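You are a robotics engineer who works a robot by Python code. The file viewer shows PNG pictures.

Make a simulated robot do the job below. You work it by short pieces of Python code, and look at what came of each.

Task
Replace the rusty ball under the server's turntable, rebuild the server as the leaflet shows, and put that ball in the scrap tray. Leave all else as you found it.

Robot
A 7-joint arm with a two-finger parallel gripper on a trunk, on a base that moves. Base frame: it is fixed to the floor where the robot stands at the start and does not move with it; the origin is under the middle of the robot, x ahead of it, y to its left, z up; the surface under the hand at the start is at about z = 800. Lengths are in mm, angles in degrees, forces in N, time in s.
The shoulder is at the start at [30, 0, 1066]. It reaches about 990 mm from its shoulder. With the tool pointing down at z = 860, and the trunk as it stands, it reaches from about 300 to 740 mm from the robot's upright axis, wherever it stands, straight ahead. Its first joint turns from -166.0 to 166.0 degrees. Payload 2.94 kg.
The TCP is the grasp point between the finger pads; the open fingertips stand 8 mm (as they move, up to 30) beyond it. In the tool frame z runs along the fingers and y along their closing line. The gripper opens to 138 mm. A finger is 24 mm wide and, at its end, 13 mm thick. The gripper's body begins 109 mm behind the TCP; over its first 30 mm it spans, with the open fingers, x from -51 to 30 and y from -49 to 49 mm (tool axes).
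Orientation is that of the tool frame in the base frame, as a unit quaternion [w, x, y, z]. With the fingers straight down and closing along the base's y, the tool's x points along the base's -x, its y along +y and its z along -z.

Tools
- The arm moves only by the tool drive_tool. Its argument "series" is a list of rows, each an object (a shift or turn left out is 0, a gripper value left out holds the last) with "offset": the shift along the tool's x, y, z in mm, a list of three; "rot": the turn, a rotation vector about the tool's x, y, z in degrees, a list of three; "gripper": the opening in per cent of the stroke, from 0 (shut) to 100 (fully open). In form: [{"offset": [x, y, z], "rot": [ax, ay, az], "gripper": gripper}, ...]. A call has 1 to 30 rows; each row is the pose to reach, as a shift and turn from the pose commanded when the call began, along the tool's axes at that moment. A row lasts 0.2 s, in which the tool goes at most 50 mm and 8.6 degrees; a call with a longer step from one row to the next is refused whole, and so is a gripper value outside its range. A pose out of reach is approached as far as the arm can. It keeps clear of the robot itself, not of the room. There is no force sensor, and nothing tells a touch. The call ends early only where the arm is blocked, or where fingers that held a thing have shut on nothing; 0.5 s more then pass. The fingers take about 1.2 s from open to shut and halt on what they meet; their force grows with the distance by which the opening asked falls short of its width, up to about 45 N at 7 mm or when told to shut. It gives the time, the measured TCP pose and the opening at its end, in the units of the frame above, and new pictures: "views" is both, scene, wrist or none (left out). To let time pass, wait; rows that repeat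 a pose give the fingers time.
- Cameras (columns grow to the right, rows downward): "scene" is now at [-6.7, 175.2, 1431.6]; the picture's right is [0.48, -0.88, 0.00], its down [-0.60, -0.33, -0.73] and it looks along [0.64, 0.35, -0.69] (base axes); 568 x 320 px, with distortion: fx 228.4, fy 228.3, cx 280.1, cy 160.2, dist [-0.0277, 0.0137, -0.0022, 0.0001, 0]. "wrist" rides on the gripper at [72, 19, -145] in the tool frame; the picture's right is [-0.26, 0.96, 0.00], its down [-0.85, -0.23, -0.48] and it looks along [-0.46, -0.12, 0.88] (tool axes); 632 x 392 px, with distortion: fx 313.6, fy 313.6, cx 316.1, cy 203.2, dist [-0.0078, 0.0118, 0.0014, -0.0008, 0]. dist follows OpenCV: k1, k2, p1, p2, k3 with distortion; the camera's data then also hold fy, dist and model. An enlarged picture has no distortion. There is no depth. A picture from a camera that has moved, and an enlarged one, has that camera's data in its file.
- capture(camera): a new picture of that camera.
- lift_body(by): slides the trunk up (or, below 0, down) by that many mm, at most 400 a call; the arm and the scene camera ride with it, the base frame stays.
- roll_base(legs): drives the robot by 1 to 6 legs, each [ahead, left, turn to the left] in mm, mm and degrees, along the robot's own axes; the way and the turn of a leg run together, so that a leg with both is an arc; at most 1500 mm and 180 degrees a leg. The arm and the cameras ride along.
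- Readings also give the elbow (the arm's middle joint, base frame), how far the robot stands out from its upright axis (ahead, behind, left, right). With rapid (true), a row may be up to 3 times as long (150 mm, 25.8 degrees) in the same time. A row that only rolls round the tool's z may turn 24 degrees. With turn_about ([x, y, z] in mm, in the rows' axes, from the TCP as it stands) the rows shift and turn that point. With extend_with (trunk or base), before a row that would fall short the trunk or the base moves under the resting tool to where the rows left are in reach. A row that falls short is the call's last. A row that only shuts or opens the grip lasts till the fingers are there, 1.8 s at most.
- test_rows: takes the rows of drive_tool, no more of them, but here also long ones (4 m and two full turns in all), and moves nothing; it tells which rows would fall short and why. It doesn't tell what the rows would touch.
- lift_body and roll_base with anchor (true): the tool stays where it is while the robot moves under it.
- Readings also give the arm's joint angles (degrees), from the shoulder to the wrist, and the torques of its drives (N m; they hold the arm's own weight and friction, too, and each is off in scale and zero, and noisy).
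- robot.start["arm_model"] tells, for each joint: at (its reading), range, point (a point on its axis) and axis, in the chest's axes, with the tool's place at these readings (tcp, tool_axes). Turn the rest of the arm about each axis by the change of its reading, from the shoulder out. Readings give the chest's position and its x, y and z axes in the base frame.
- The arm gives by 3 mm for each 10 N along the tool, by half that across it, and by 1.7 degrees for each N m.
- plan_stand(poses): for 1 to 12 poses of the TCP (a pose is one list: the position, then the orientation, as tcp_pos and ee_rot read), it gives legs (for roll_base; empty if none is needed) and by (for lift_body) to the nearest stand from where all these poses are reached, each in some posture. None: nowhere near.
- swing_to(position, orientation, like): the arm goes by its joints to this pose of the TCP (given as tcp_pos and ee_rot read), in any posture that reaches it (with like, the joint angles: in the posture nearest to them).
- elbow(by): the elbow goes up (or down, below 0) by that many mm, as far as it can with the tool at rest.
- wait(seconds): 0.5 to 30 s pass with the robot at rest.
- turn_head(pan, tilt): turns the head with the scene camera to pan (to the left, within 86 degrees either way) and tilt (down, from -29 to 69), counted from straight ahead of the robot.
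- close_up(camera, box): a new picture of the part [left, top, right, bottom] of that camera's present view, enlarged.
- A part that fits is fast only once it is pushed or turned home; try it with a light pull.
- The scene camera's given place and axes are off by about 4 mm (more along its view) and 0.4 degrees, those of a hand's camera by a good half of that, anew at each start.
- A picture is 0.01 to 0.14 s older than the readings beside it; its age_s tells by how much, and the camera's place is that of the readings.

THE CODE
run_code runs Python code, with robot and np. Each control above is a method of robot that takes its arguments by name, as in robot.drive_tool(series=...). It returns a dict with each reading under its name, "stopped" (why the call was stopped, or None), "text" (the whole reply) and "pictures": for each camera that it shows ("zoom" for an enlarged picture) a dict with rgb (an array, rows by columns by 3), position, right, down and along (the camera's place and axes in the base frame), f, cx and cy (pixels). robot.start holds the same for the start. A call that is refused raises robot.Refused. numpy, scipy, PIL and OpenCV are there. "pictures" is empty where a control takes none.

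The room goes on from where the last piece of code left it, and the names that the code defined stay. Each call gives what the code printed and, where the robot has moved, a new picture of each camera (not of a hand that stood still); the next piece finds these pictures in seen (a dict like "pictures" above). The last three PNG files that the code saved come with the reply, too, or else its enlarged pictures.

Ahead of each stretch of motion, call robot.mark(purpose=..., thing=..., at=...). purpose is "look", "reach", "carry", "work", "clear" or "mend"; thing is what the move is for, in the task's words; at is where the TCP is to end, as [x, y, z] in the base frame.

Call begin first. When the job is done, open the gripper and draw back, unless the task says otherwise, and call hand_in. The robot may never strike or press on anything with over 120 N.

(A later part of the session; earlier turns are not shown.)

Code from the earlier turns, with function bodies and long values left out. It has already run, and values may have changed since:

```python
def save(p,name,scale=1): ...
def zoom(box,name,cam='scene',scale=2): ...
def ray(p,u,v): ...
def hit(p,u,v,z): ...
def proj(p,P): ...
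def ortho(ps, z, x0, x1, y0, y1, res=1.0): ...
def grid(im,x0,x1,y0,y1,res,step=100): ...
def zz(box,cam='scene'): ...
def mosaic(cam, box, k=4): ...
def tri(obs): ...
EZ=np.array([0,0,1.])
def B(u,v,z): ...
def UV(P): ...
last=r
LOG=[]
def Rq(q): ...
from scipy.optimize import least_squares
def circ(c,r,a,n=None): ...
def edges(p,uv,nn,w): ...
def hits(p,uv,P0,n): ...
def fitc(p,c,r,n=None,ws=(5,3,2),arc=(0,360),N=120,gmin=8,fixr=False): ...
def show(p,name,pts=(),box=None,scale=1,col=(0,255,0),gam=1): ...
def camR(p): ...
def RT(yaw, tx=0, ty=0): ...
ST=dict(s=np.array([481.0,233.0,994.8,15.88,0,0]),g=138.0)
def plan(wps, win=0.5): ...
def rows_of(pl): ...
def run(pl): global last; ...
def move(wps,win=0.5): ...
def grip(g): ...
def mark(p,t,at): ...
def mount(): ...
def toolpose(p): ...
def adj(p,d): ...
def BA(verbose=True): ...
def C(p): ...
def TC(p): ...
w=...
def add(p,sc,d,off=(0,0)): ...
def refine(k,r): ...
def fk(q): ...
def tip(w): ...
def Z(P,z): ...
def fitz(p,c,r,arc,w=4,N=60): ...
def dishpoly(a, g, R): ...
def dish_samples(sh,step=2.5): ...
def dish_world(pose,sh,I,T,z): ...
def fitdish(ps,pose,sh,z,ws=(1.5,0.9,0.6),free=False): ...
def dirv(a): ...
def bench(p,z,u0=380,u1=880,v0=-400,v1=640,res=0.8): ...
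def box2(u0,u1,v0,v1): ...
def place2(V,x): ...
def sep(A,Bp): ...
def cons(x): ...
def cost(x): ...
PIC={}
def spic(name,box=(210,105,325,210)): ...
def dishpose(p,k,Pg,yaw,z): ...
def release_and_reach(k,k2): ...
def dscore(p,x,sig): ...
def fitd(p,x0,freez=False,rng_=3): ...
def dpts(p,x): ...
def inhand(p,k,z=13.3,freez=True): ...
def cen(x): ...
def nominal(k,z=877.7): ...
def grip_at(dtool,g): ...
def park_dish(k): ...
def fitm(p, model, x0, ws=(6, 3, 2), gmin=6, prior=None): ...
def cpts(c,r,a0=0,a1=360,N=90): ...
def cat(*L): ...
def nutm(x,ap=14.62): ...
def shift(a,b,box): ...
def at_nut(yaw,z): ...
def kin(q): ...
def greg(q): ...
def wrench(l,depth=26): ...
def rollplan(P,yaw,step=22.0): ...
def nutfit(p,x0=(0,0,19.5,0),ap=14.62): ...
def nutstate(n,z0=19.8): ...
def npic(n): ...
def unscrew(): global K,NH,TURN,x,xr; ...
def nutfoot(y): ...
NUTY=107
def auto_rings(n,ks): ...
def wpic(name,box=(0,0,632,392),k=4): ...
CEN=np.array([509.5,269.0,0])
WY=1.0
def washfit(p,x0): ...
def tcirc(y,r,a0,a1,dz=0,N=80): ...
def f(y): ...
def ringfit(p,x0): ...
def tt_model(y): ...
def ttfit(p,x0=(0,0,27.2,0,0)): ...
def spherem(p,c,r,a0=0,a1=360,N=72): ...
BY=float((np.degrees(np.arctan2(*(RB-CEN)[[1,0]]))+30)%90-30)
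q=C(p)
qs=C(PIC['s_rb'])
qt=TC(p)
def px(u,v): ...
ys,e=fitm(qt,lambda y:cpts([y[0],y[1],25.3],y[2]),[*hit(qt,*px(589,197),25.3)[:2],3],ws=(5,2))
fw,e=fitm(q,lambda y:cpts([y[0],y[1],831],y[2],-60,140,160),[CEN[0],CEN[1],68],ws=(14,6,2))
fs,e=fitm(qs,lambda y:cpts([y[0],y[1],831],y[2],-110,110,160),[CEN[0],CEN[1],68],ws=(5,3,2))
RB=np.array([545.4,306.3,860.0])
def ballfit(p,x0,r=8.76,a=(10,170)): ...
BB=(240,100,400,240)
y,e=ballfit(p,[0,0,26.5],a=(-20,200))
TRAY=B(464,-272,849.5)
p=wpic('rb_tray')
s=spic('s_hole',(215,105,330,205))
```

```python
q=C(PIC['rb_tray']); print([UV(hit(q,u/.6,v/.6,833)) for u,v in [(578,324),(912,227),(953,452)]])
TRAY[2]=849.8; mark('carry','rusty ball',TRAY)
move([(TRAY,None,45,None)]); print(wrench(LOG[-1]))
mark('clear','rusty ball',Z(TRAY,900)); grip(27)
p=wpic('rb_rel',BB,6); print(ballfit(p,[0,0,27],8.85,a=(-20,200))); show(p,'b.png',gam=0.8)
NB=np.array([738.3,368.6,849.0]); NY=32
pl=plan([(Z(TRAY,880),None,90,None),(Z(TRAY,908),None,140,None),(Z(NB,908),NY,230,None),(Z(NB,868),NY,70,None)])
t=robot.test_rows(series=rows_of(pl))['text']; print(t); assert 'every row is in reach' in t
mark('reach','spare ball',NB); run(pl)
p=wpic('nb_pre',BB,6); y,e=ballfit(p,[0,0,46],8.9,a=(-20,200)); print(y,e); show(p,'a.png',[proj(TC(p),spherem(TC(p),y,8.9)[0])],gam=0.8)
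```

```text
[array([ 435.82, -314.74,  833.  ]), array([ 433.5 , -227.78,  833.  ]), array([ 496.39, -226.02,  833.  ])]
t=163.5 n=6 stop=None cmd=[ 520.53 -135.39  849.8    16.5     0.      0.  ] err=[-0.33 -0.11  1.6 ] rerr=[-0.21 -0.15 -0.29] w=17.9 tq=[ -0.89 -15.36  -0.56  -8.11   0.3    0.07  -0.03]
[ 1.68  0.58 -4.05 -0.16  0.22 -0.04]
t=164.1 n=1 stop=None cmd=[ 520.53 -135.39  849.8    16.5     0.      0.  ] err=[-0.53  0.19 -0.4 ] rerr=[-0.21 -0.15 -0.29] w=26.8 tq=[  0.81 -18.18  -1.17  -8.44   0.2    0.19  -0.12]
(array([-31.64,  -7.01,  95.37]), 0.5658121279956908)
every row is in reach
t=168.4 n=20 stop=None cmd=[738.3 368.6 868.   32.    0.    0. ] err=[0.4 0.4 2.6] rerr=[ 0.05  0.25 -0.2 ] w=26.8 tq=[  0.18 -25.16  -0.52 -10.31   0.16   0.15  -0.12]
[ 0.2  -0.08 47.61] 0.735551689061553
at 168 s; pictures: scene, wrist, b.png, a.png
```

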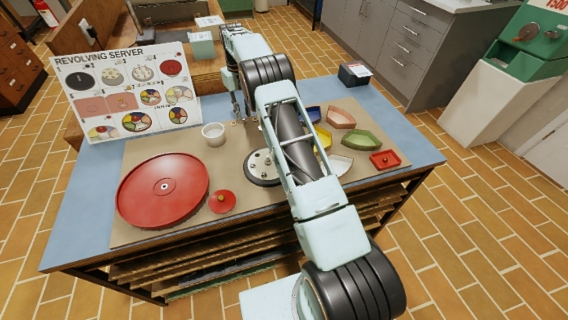

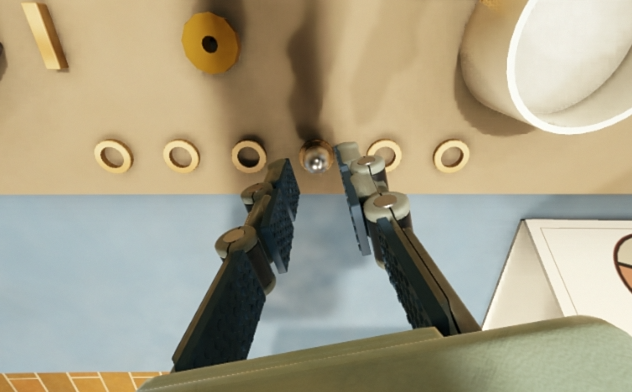

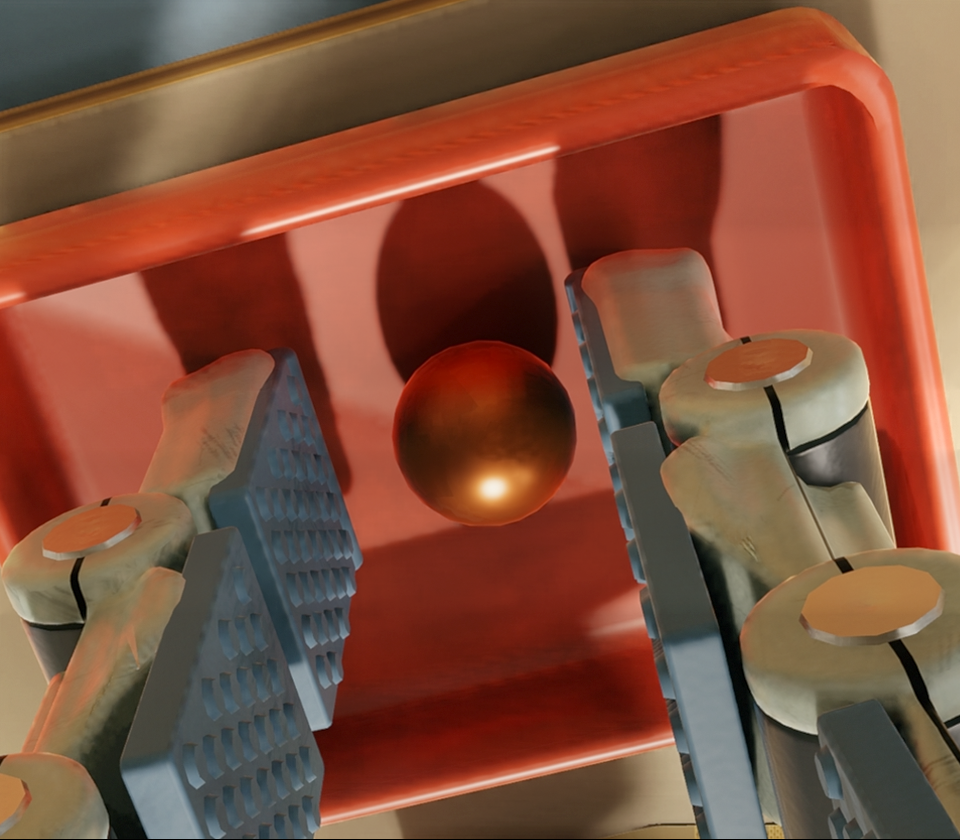

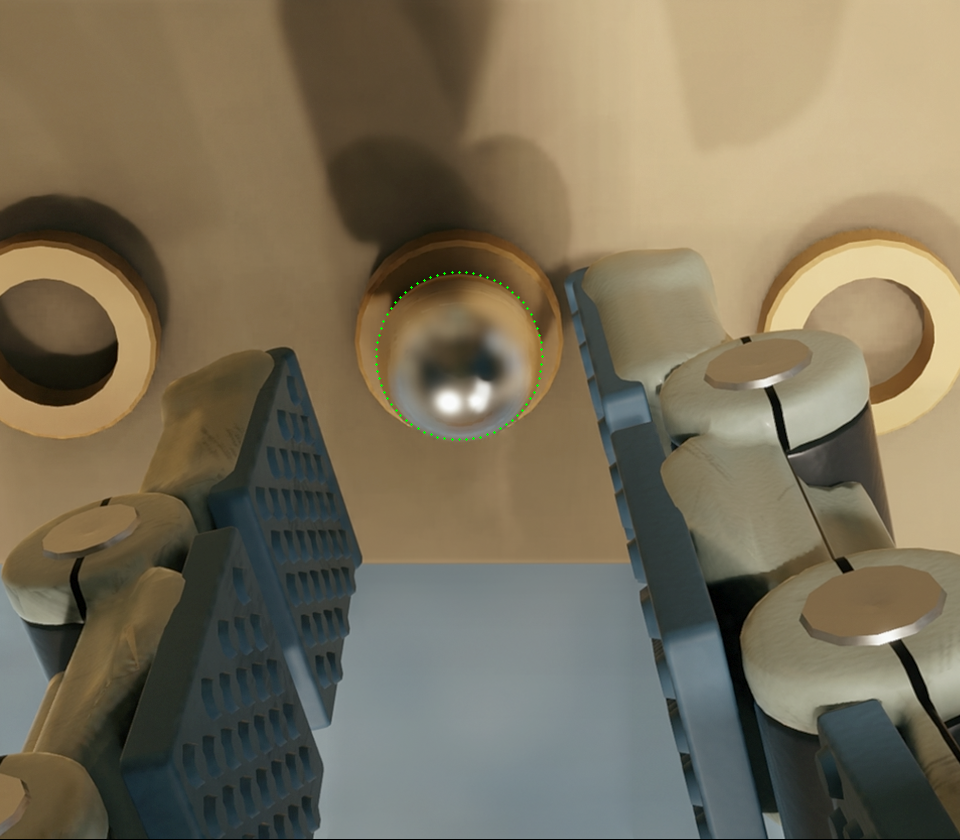

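```python
NB[2]=848.0; mark('reach','spare ball',NB)
move([(NB,None,40,None)],0.4); print(wrench(LOG[-1])); grip(13); assert 15<last['grip_width']<19.5
p=wpic('nb_g',BB,6); print(ballfit(p,[0,0,26.5],8.9,a=(40,140))); show(p,'b.png',gam=0.8)
HOLE=np.array([544.7,306.2,860.3]); mark('carry','spare ball',HOLE)
move([(Z(NB,865),None,50,None),(Z(NB,905),None,120,None),(Z(HOLE,905),BY,200,None),(Z(HOLE,884),BY,60,None)])
assert 15<last['grip_width']<19.5
p=wpic('nb_over'); show(p,'a.png',box=(600,50,1800,900),scale=1.1)
```

```text
t=169.7 n=5 stop=None cmd=[738.3 368.6 848.   32.    0.    0. ] err=[0.4 1.7 1.5] rerr=[ 0.19  0.17 -0.2 ] w=26.8 tq=[  0.13 -25.14  -0.51 -10.33   0.16   0.14  -0.09]
[-0.11 -0.01  0.67  0.03 -0.08  0.01]
t=170.4 n=1 stop=None cmd=[738.3 368.6 848.   32.    0.    0. ] err=[0.5 1.5 1.6] rerr=[ 0.08  0.14 -0.2 ] w=18.1 tq=[ -0.07 -24.45  -0.54 -10.5    0.2    0.3   -0.1 ]
(array([ 3.77,  0.89, 19.99]), 0.5259158280265803)
t=173.4 n=13 stop=None cmd=[544.7  306.2  884.    47.28   0.     0.  ] err=[-1.4 -1.1 -0.7] rerr=[-0.35  0.22  0.01] w=18.1 tq=[ -0.13 -16.72  -0.47  -8.61   0.13   0.18  -0.01]
at 173 s; pictures: scene, wrist, b.png, a.png
```

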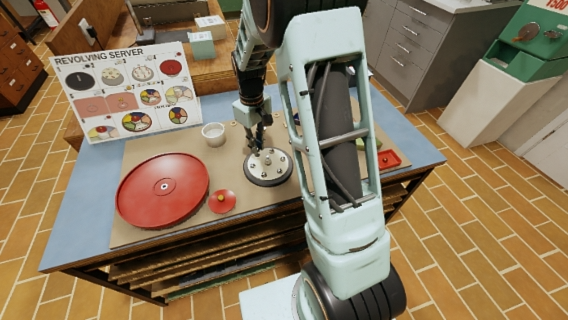

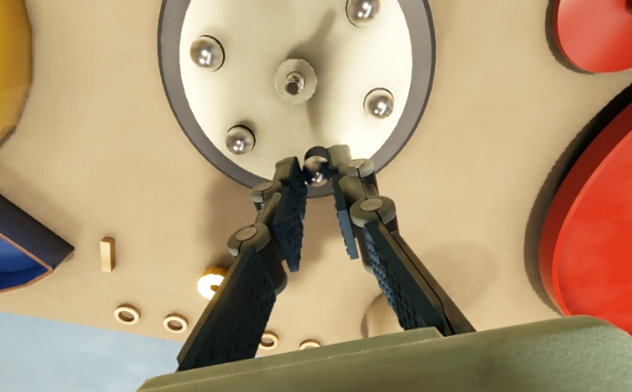

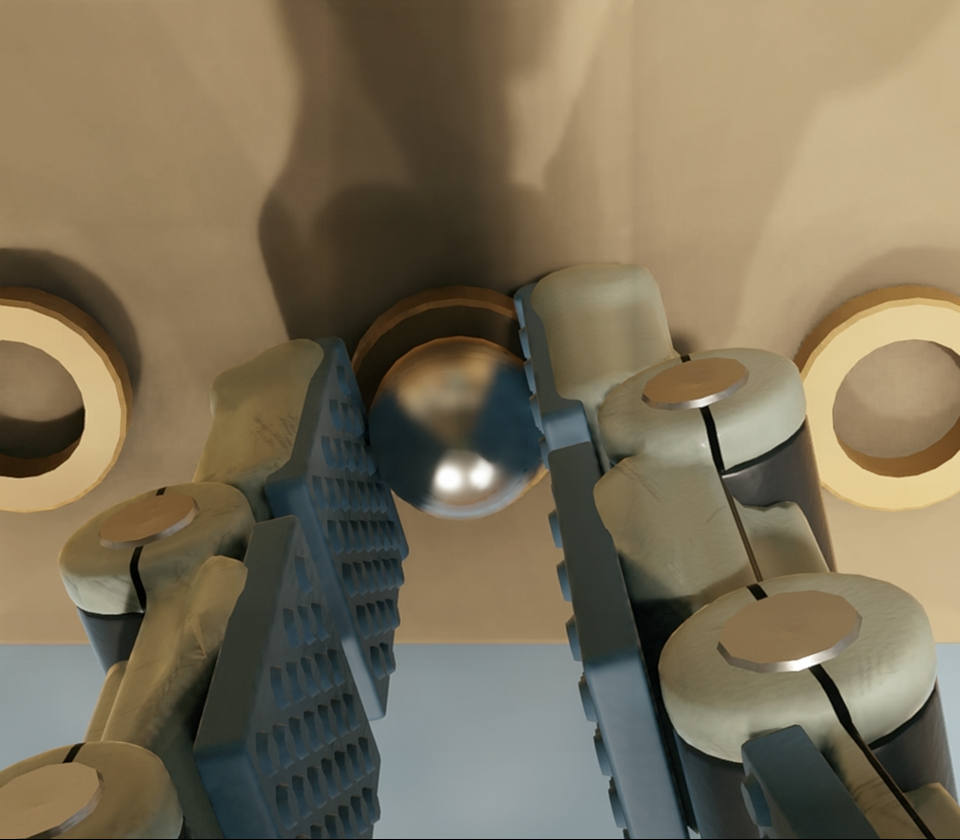

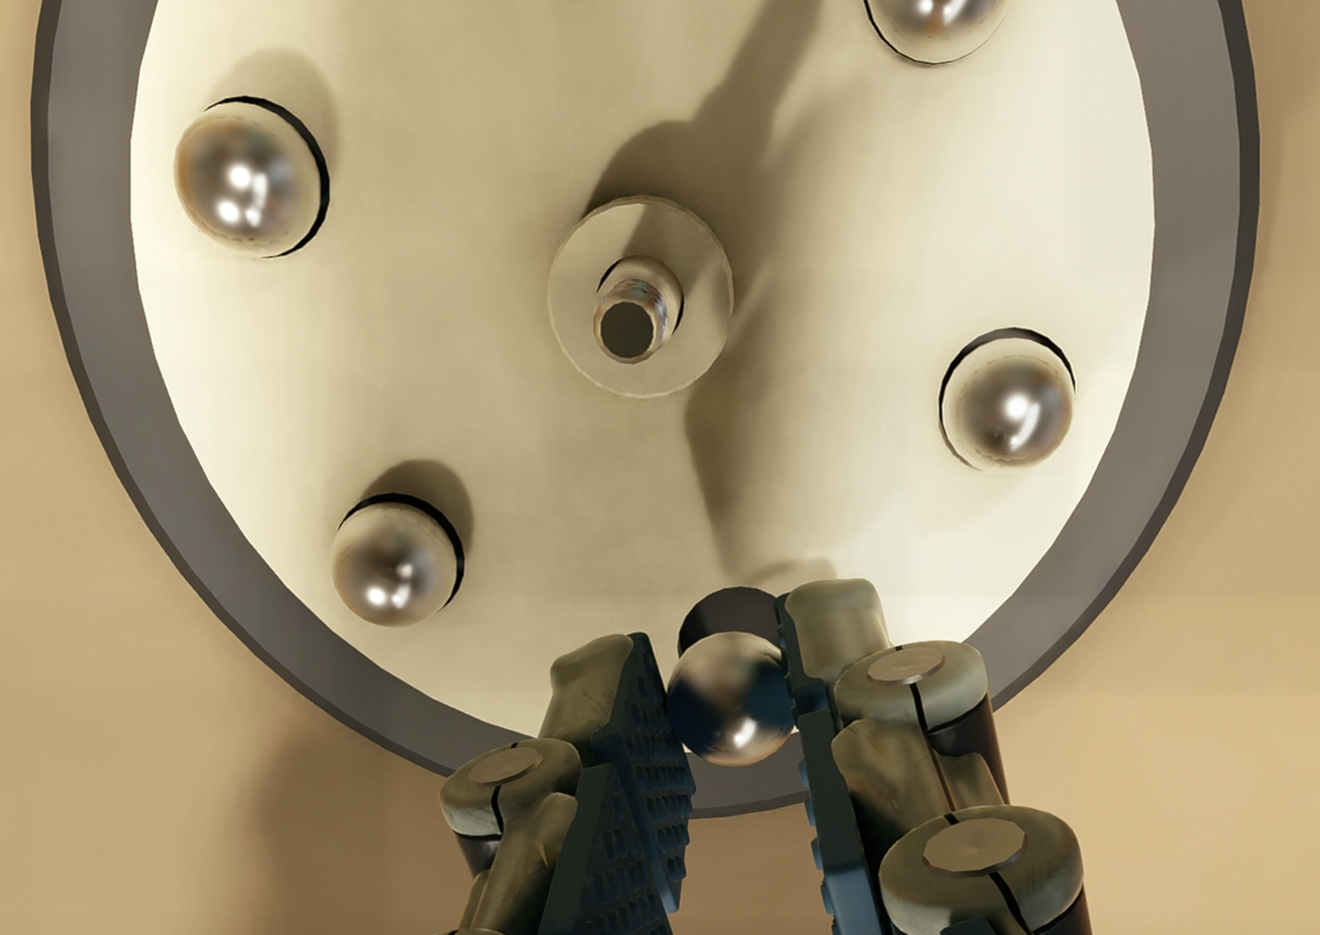

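```python
qt=TC(PIC['nb_over']); qd=TC(PIC['rb_dn'])
yb,e=fitm(qt,lambda y:cat(spherem(qt,y,8.87,50,130),spherem(qt,y,8.87,215,305)),[0.1,0,27.2],ws=(3,2)); print('ball',yb,e)
yh0,e=fitm(qd,lambda y:cpts([y[0],y[1],30.8],y[2],-50,110),[0.5,0.3,9.5],ws=(6,3,2)); print('hole then',yh0,e)
yh,e=fitm(qt,lambda y:cpts([y[0],y[1],54.4],yh0[2],-70,60),[-1,0,],ws=(8,4,2)); print('hole',yh,e)
d=RT(BY).apply([yh[0]-yb[0],yh[1]-yb[1],0]); print(d)
HOLE=Z(ST['s'][:3]+0.7*d,860.2); assert np.linalg.norm(d)<3
mark('carry','spare ball',HOLE)
move([(HOLE,None,25,None)],0.4); w=wrench(LOG[-1]); print(w)
p=wpic('nb_in',BB,6); show(p,'a.png',gam=0.8)
```

```text
ball [ 0.85  0.08 26.21] 0.2421620376101159
hole then [0.32 0.06 9.49] 0.2544473874146459
hole [-2.62  0.35] 0.2148269619892455
[2.16 2.73 0.  ]
Traceback (most recent call last):
  File "code68", line 7, in <module>
    HOLE=Z(ST['s'][:3]+0.7*d,860.2); assert np.linalg.norm(d)<3
                                            ^^^^^^^^^^^^^^^^^^^
AssertionError
at 173 s; pictures: none, as the robot has not moved
```

```python
HOLE=np.array([546.1,307.8,867.5]); mark('carry','spare ball',Z(HOLE,860.3))
move([(HOLE,None,30,None)],0.4)
def cagefit(p,x0):
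    return fitm(TC(p),lambda y:cat(cpts(y,67.85,70,150,60),cpts(y,67.85,215,290,60)),x0,ws=(14,6,2))
p=wpic('nb_over2'); print(cagefit(PIC['nb_over'],[49.5,1,54.4]),cagefit(p,[52,0,38]))
c1=cagefit(PIC['nb_over'],[49.5,1,54.4])[0]; c2=cagefit(p,[52,0,38])[0]
d=RT(BY).apply([yh[0]+c2[0]-c1[0]-0.5,yh[1]+c2[1]-c1[1],0]); print(d); assert np.linalg.norm(d)<2
HOLE=Z(HOLE+0.8*d,860.6)
move([(HOLE,None,15,None)],0.4); print(wrench(LOG[-1]))
p=wpic('nb_in',BB,6); show(p,'a.png',gam=0.8)
```

```text
t=174.9 n=5 stop=None cmd=[546.1  307.8  867.5   47.28   0.     0.  ] err=[ 0.4 -0.6 -0.4] rerr=[0.   0.   0.01] w=18.1 tq=[  0.25 -17.23  -0.56  -8.87   0.08   0.44  -0.1 ]
(array([49.13,  0.81, 54.59]), 0.24623212116881957) (array([53.55,  0.35, 38.17]), 0.2479592702126356)
[-0.8  -1.02  0.  ]
t=176.2 n=5 stop=None cmd=[545.46 306.98 860.6   47.28   0.     0.  ] err=[0.64 0.02 0.2 ] rerr=[0.   0.   0.01] w=18.1 tq=[  0.54 -17.21  -0.31  -8.21   0.26   0.13  -0.12]
[-0.16 -0.3   0.45  0.25 -0.07  0.03]
at 176 s; pictures: scene, wrist, a.png
```

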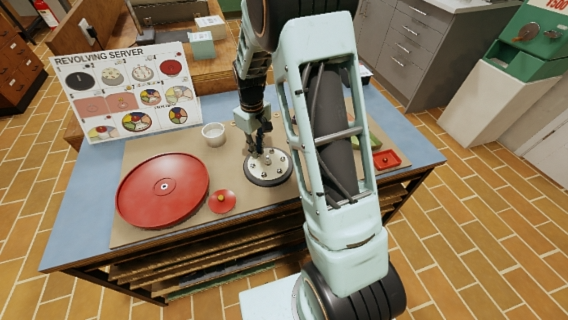

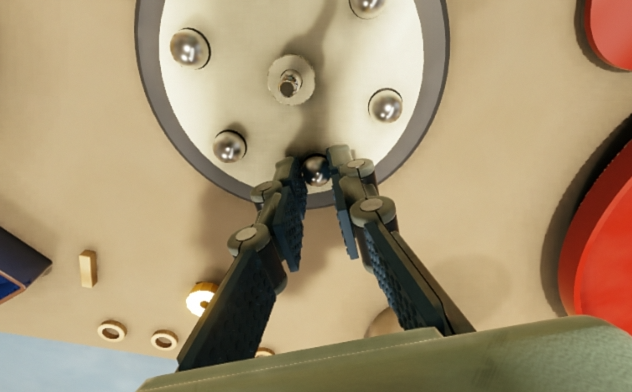

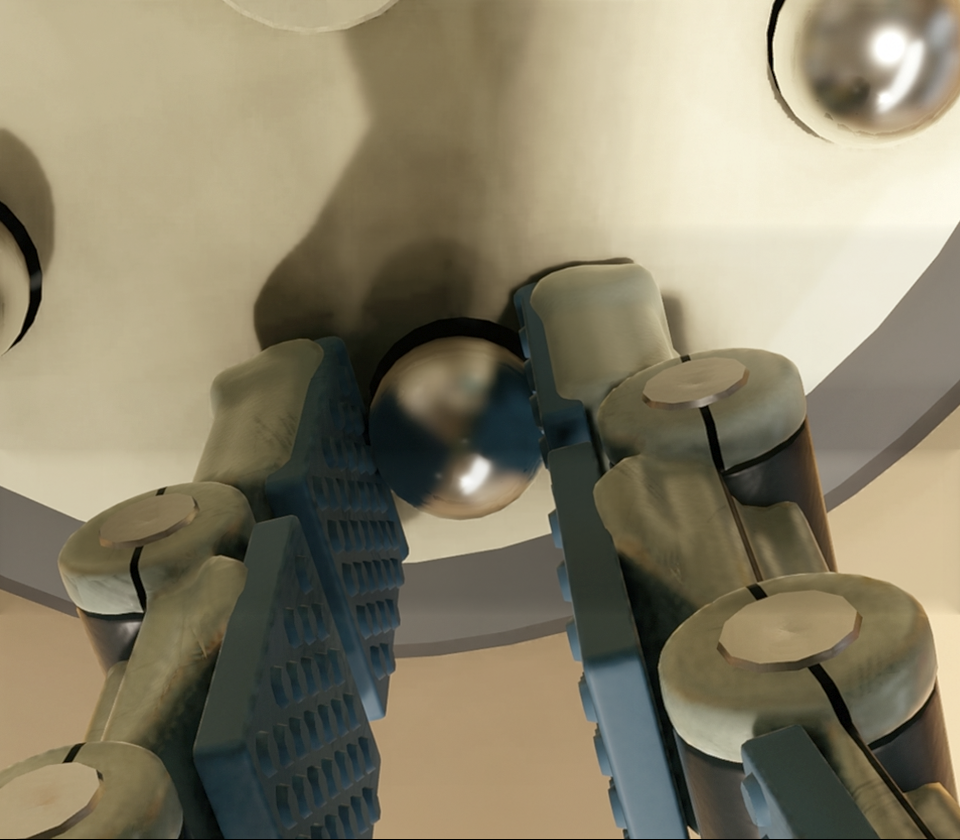

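```python
mark('clear','spare ball',Z(HOLE,900)); grip(27)
p=wpic('nb_rel',BB,6); show(p,'b.png',gam=0.8)
TG2=np.array([416.2,585.2,863.5]); mark('reach','turntable',TG2)
move([(Z(HOLE,885),None,70,None),(Z(HOLE,915),None,130,None),(Z(TG2,910),WY,220,78),(Z(TG2,878),WY,90,None),(TG2,WY,35,None)]); print(wrench(LOG[-1]))
def ringfit(p,x0): return fitm(TC(p),lambda y:cat(cpts(y,30.1,-45,55),cpts(y,30.1,140,235)),x0,ws=(12,5,2))
def washfit(p,x0): return fitm(TC(p),lambda y:cpts(y,10.03),x0,ws=(24,12,5,2))
p=wpic('tt_pre2',(200,60,440,290),6); yw,e=washfit(p,[0,0,29]); yr,e2=ringfit(p,yw-[0.9,0,1.8]); print(yw,e,yr,e2); show(p,'a.png',scale=0.7,gam=0.8)
```

```text
t=176.8 n=1 stop=None cmd=[545.46 306.98 860.6   47.28   0.     0.  ] err=[ 0.74 -0.08  0.2 ] rerr=[0.   0.   0.01] w=26.8 tq=[  0.13 -16.44  -0.46  -8.66   0.14   0.29  -0.06]
t=180.5 n=17 stop=None cmd=[416.2 585.2 863.5   1.    0.    0. ] err=[ 1.1  0.6 -0.8] rerr=[-0.    0.11 -0.2 ] w=78.0 tq=[ -0.1  -19.47  -0.66  -9.09   0.17   0.15  -0.04]
[-0.37  0.12  0.22 -0.01 -0.13 -0.03]
[-0.39 -0.6  29.07] 0.2475926667205464 [-1.22 -0.56 27.21] 0.22588467443608554
at 181 s; pictures: scene, wrist, b.png, a.png
```

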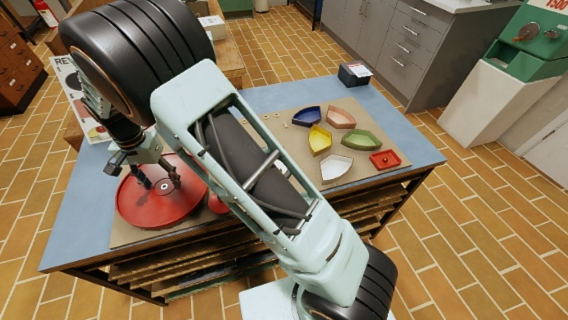

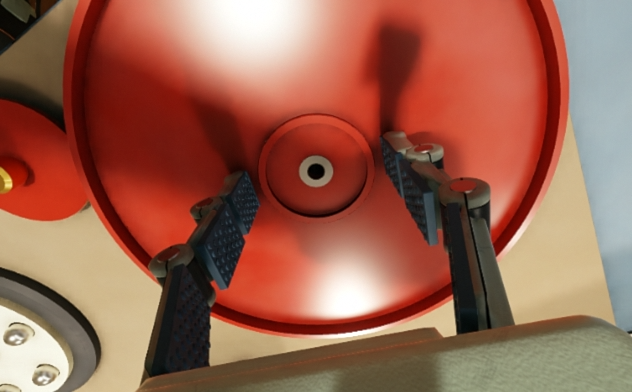

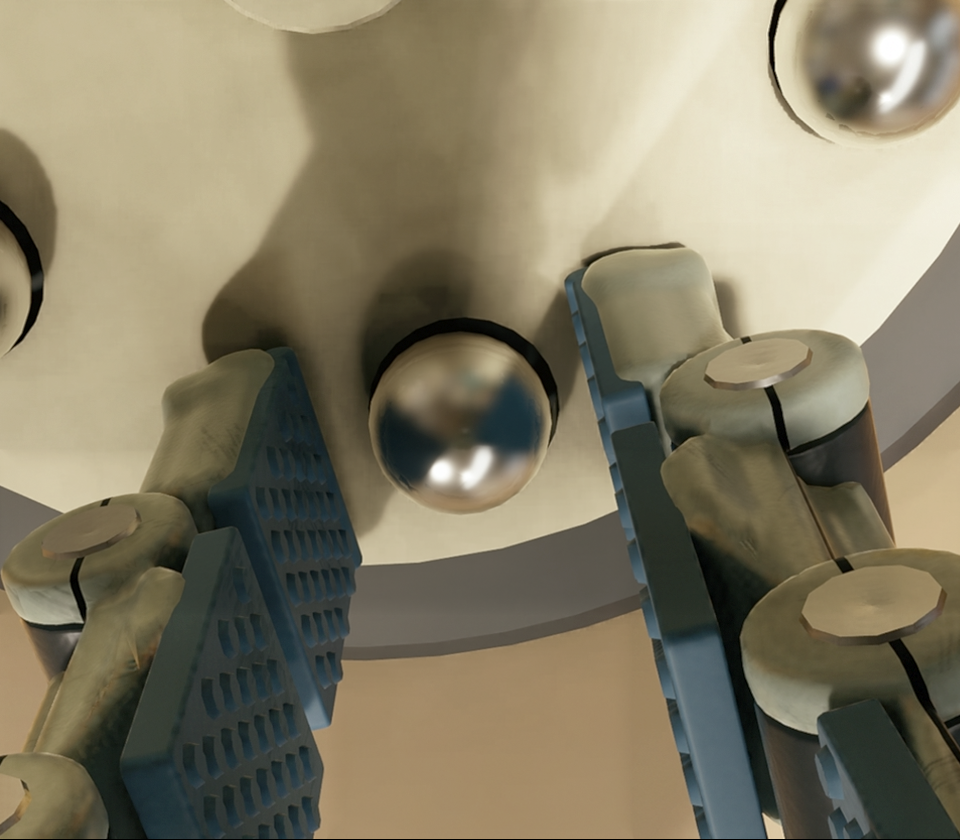

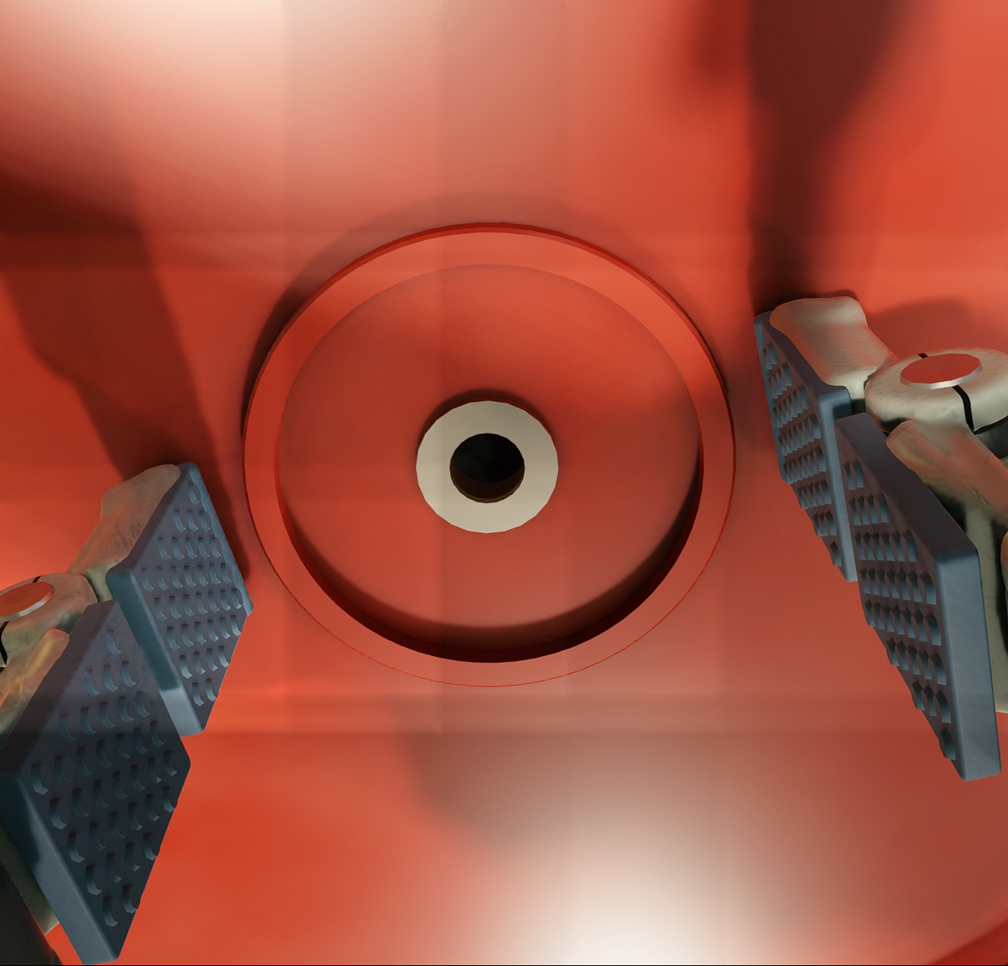

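```python
grip_at([-0.8,-0.4,0.7],62.5); print(wrench(LOG[-1])); assert 65<last['grip_width']<70
p=wpic('tt_grip2'); y,e=ttfit(p,(-0.7,-0.2,26.8,0,0)); print(y,e,washfit(p,[0,0,28.5])); assert y[2]<27.5
P=ST['s'][:3].copy(); T2=np.array([509.0,269.2,906.0]); mark('carry','turntable',Z(T2,878))
move([(Z(P,872),None,20,None),(Z(P,925),None,80,None),(Z(T2,925),None,150,None),(T2,None,30,None)],0.6); print(wrench(LOG[-1]))
p=wpic('tt_over'); print(ttfit(p,y),washfit(p,[0,0,28.5])); show(p,'a.png',scale=0.5)
HB=(280,145,386,210)
p=wpic('tt_hole',(263,138,368,203),6); show(p,'b.png',box=(190,70,450,320),scale=4,gam=0.5)
```

```text
t=181.4 n=2 stop=None cmd=[417.01 584.81 862.8    1.     0.     0.  ] err=[-0.51  0.89  0.4 ] rerr=[-0.    0.11 -0.08] w=66.6 tq=[ -0.1  -18.42  -0.77  -9.45   0.06   0.66   0.02]
[-0.63 -0.27  0.63 -0.33 -0.05 -0.08]
[-0.18 -0.19 26.79  0.13 -0.19] 0.2197074811139984 (array([ 0.75, -0.23, 28.29]), 0.2376761813242077)
t=186.5 n=23 stop=None cmd=[509.  269.2 906.    1.    0.    0. ] err=[ 0.1 -1.2  0. ] rerr=[-0.23  0.11  0.03] w=66.6 tq=[ -0.13 -15.81  -1.04  -9.79   0.13   0.04  -0.05]
[ 0.22  0.33  3.73 -0.11 -0.1  -0.02]
(array([-0.18, -0.18, 26.8 ,  0.14, -0.2 ]), 0.2249032840585737) (array([ 0.76, -0.22, 28.29]), 0.23725149655079925)
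at 186 s; pictures: scene, wrist, a.png, b.png
```

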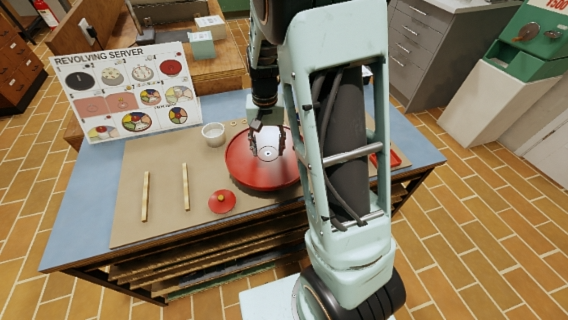

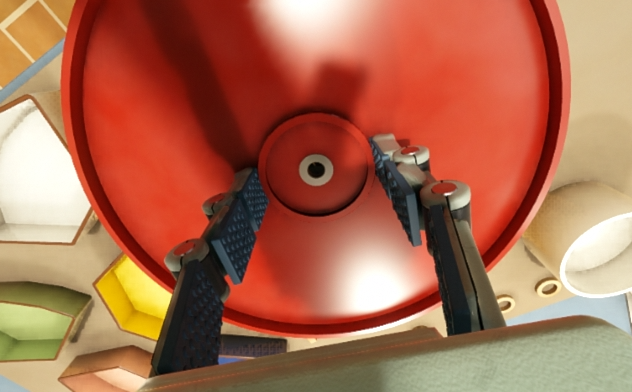

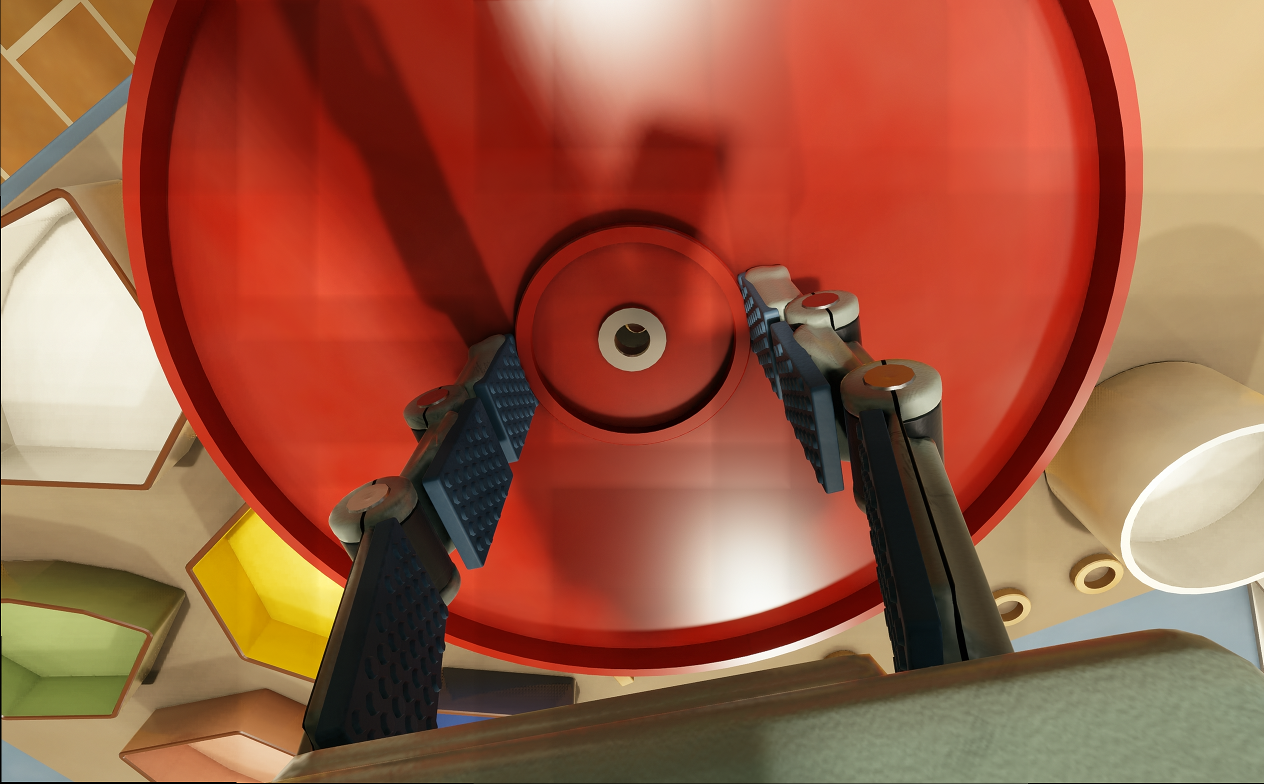

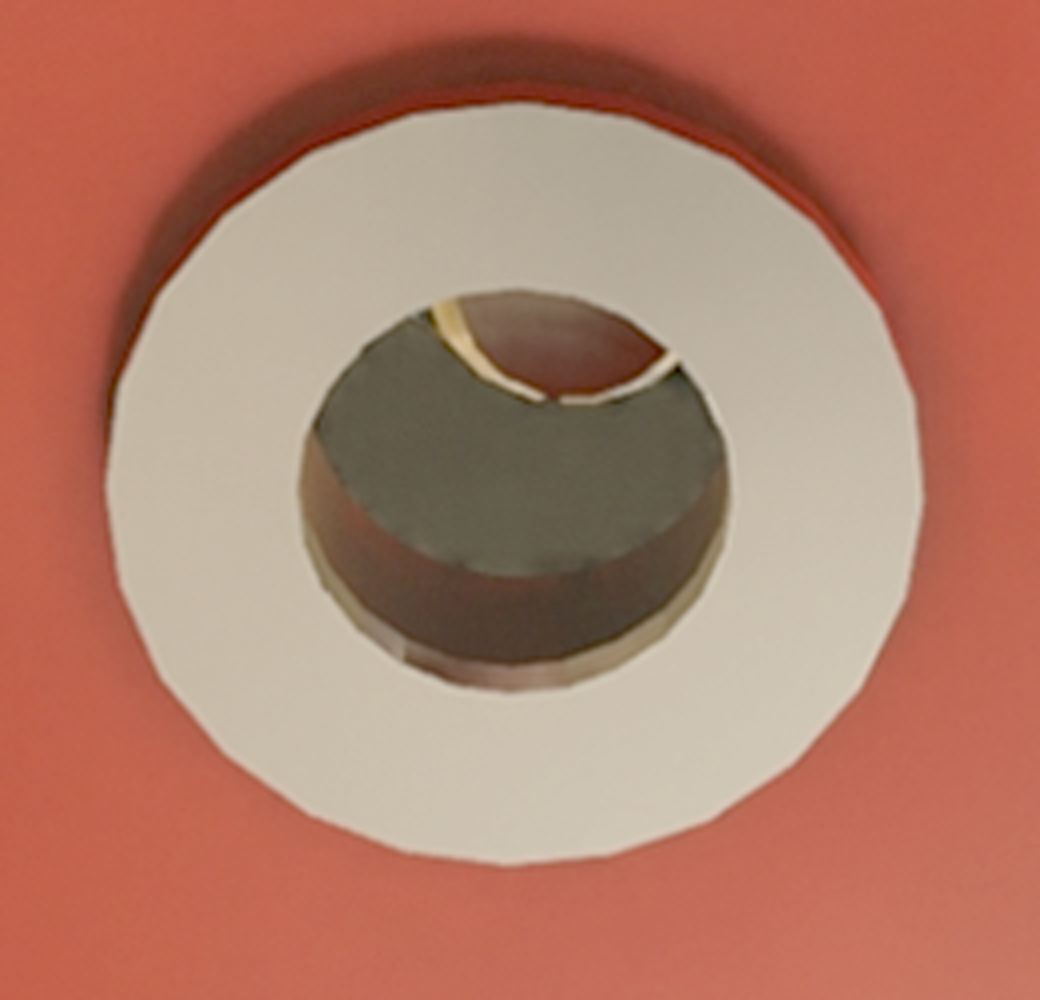

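```python
q=TC(PIC['tt_hole']); zt=toolpose(PIC['tt_hole'])[0][2]*0.5+0.5*LOG[-1]['P'][2]-864.4; print(zt)
pts=np.array([(460,305),(475,350),(505,377),(550,395),(600,395),(640,377),(665,353)])/4+[190,70]-0.4
P=hits(q,pts,[0,0,zt],EZ); c=least_squares(lambda y:np.hypot(P[:,0]-y[0],P[:,1]-y[1])-3.0,[0,1]).x; print(c)
d=RT(WY).apply([c[0]-0.15,c[1]+0.2,0]); print(d); assert np.linalg.norm(d)<3
T3=T2+d*0.85
mark('carry','turntable',Z(T3,878))
move([(Z(T3,903),None,10,None),(Z(T3,889),None,15,None)],0.4); print(wrench(LOG[-1]))
p=wpic('tt_hole2',(263,138,368,203),6); show(p,'b.png',box=(190,70,450,320),scale=4,gam=0.5); print(washfit(p,[0,0,28.5]))
```

```text
41.97780032797937
[0.41 1.26]
[-0.29  1.46  0.  ]
t=188.7 n=9 stop=None cmd=[508.76 270.44 889.     1.     0.     0.  ] err=[ 0.44 -0.54 -2.1 ] rerr=[-0.23 -0.    0.03] w=66.6 tq=[  0.02 -15.15  -0.94  -9.77   0.17   0.43  -0.01]
[ 0.06  0.39  3.96 -0.18  0.17 -0.06]
(array([ 0.43, -0.49, 28.72]), 0.24536045342416946)
at 189 s; pictures: scene, wrist, b.png
```

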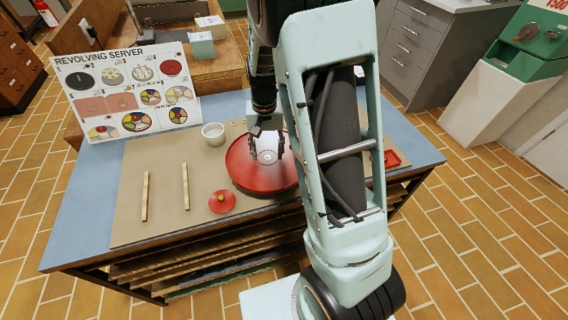

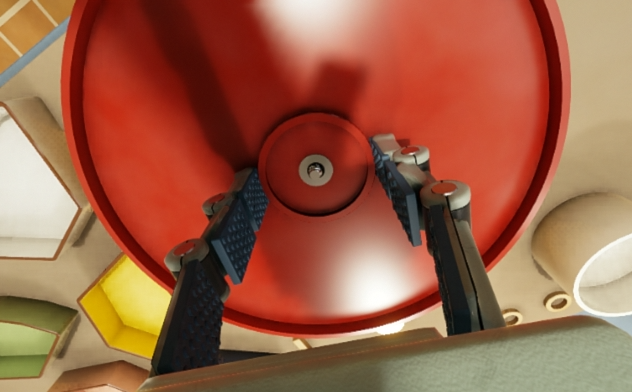

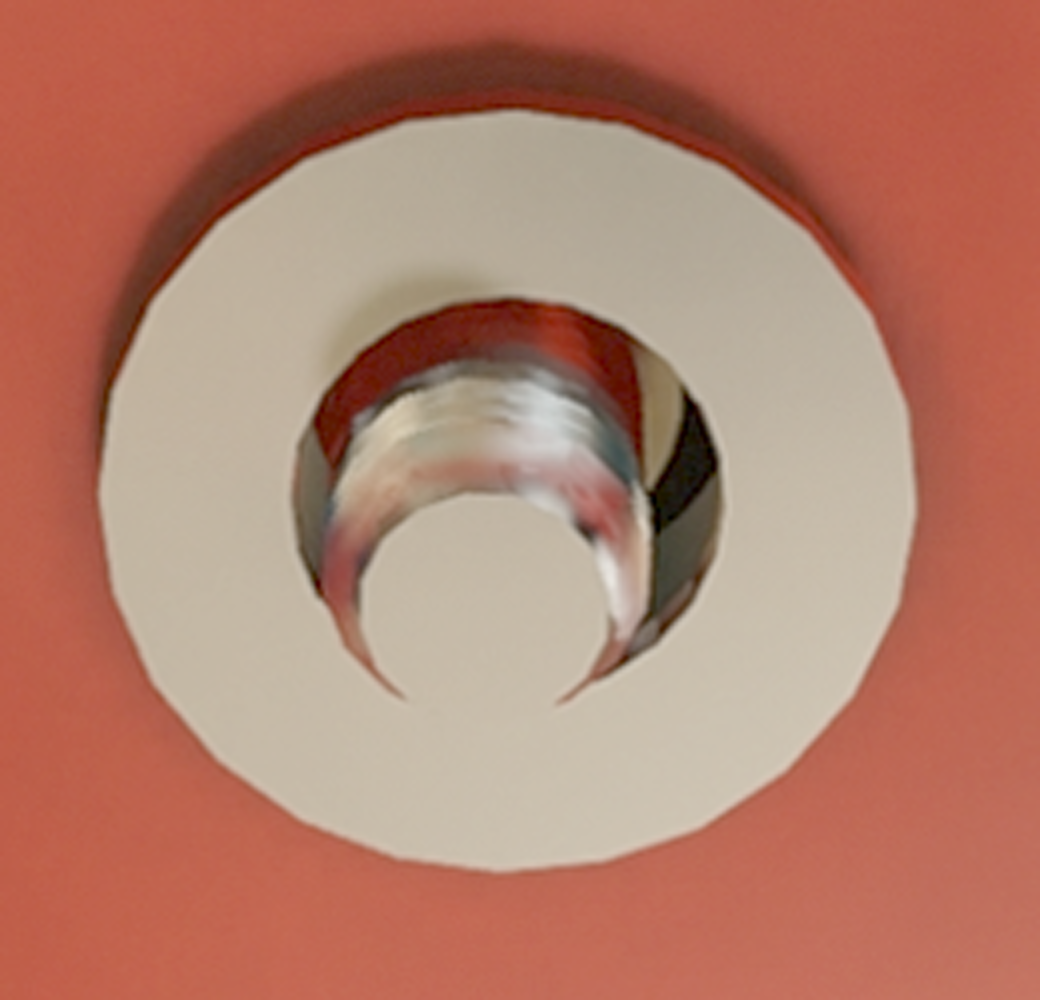

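```python
q=TC(PIC['tt_hole2']); zt=toolpose(PIC['tt_hole2'])[0][2]*0.5+0.5*LOG[-1]['P'][2]-864.4; print(zt)
ys,e=fitm(q,lambda y:cpts([y[0],y[1],zt],y[2],-100,130),[*hit(q,190+484/4,70+608/4,zt)[:2],3],ws=(3,2)); print(ys,e)
d=RT(WY).apply([ys[0]-0.1,ys[1]+0.3,0]); print(d); assert np.linalg.norm(d)<2.5
T4=Z(T3+0.85*d,877.6); mark('carry','turntable',T4)
move([(Z(T4,887),None,6,None),(T4,None,12,None)],0.4); print(wrench(LOG[-1]))
p=wpic('tt_set'); print(ttfit(p,y),washfit(p,[0,0,28.5]),toolpose(p)[0],toolpose(PIC['tt_grip'])[0])
p=wpic('tt_hole3',(263,138,368,203),6); show(p,'b.png',box=(190,70,450,320),scale=4,gam=0.7)
```

```text
24.115886050273616
[-0.29 -1.26  3.  ] 0.2410305960270307
[ 0.41 -0.95  0.  ]
t=190.4 n=8 stop=None cmd=[509.1  269.63 877.6    1.     0.     0.  ] err=[-0.    0.07  1.  ] rerr=[-0.23 -0.    0.03] w=66.6 tq=[  0.45 -15.93  -0.93  -8.85   0.2    0.2   -0.11]
[-0.16 -0.2   3.08  0.12 -0.04  0.03]
(array([-0.18, -0.19, 26.81,  0.15, -0.2 ]), 0.24407724564233288) (array([ 0.32, -0.5 , 28.34]), 0.20866596451489094) [508.62 269.64 878.05] [509.65 270.16 879.37]
at 191 s; pictures: scene, wrist, b.png
```

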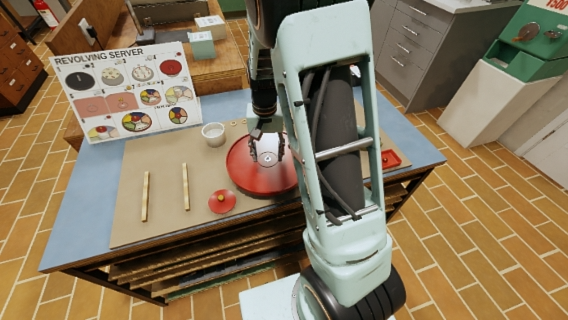

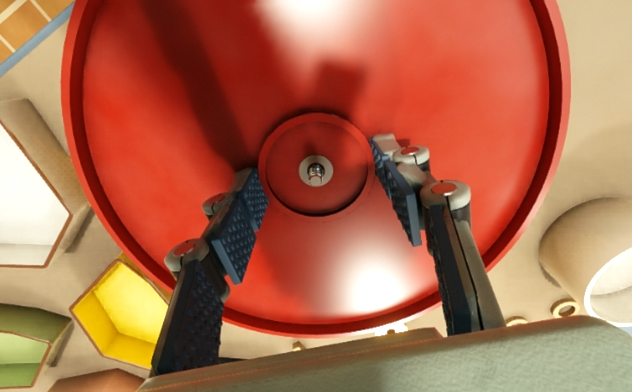

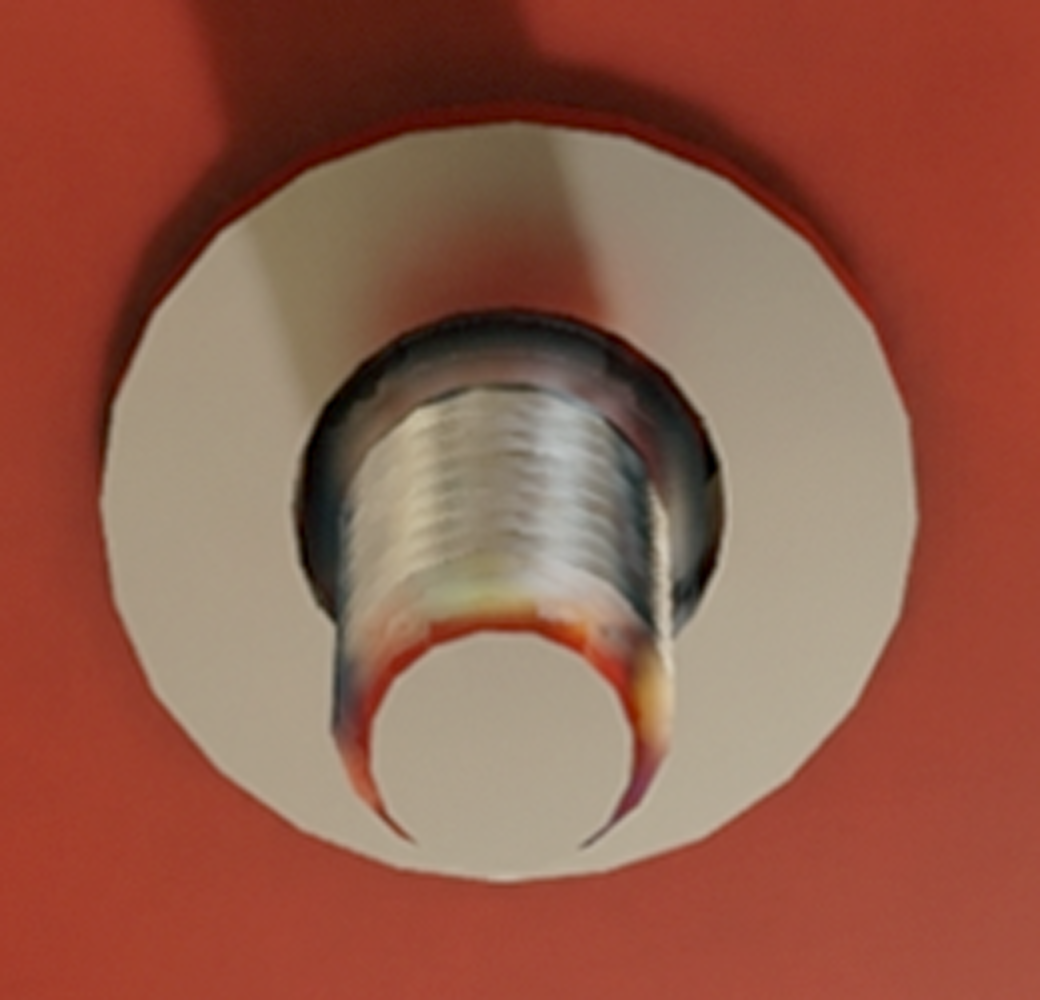

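```python
mark('clear','turntable',Z(T4,910)); grip(77)
p=wpic('tt_done'); y,e=ttfit(p,y); print(y,e,washfit(p,[0,0,28.5]))
p=wpic('tt_hole4',(263,138,368,203),6); show(p,'b.png',box=(190,70,450,320),scale=3,gam=0.7)
NG=np.array([691.8,294.6,845.8]); mark('reach','nut',NG)
move([(Z(T4,895),WY,60,None),(Z(T4,912),WY+12,100,None),(Z(NG,912),NUTY,200,36),(Z(NG,860),NUTY,90,None),(NG,NUTY,35,None)]); print(wrench(LOG[-1]))
p=wpic('nut_pre2',(200,60,440,290),6); print(nutfit(p,(0,0,20.5,0))); show(p,'a.png',scale=0.7,gam=0.8)
s=spic('s_tt_on',(215,105,330,205)); show(s,'c.png',scale=1.5,gam=0.8)
```

```text
t=191.1 n=1 stop=None cmd=[509.1  269.63 877.6    1.     0.     0.  ] err=[0.1  0.17 1.2 ] rerr=[-0.23 -0.    0.03] w=77.5 tq=[  0.01 -14.35  -1.08  -8.17   0.11   0.27  -0.01]
[-0.02 -0.12 27.23 -0.07 -0.13] 0.22765232453339557 (array([ 0.46, -0.45, 28.77]), 0.22357934976450164)
t=195.8 n=22 stop=None cmd=[691.8 294.6 845.8 107.    0.    0. ] err=[ 0.4 -1.2 -0.7] rerr=[-0.18  0.14 -0.17] w=36.5 tq=[  0.04 -22.33   0.51  -9.6    0.08   0.13  -0.03]
[-0.05  0.26  0.24 -0.09 -0.12 -0.04]
(array([-1.9 ,  0.53, 20.71, -7.98]), 0.21731864268254558)
at 196 s; pictures: scene, wrist, b.png, a.png, c.png
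```

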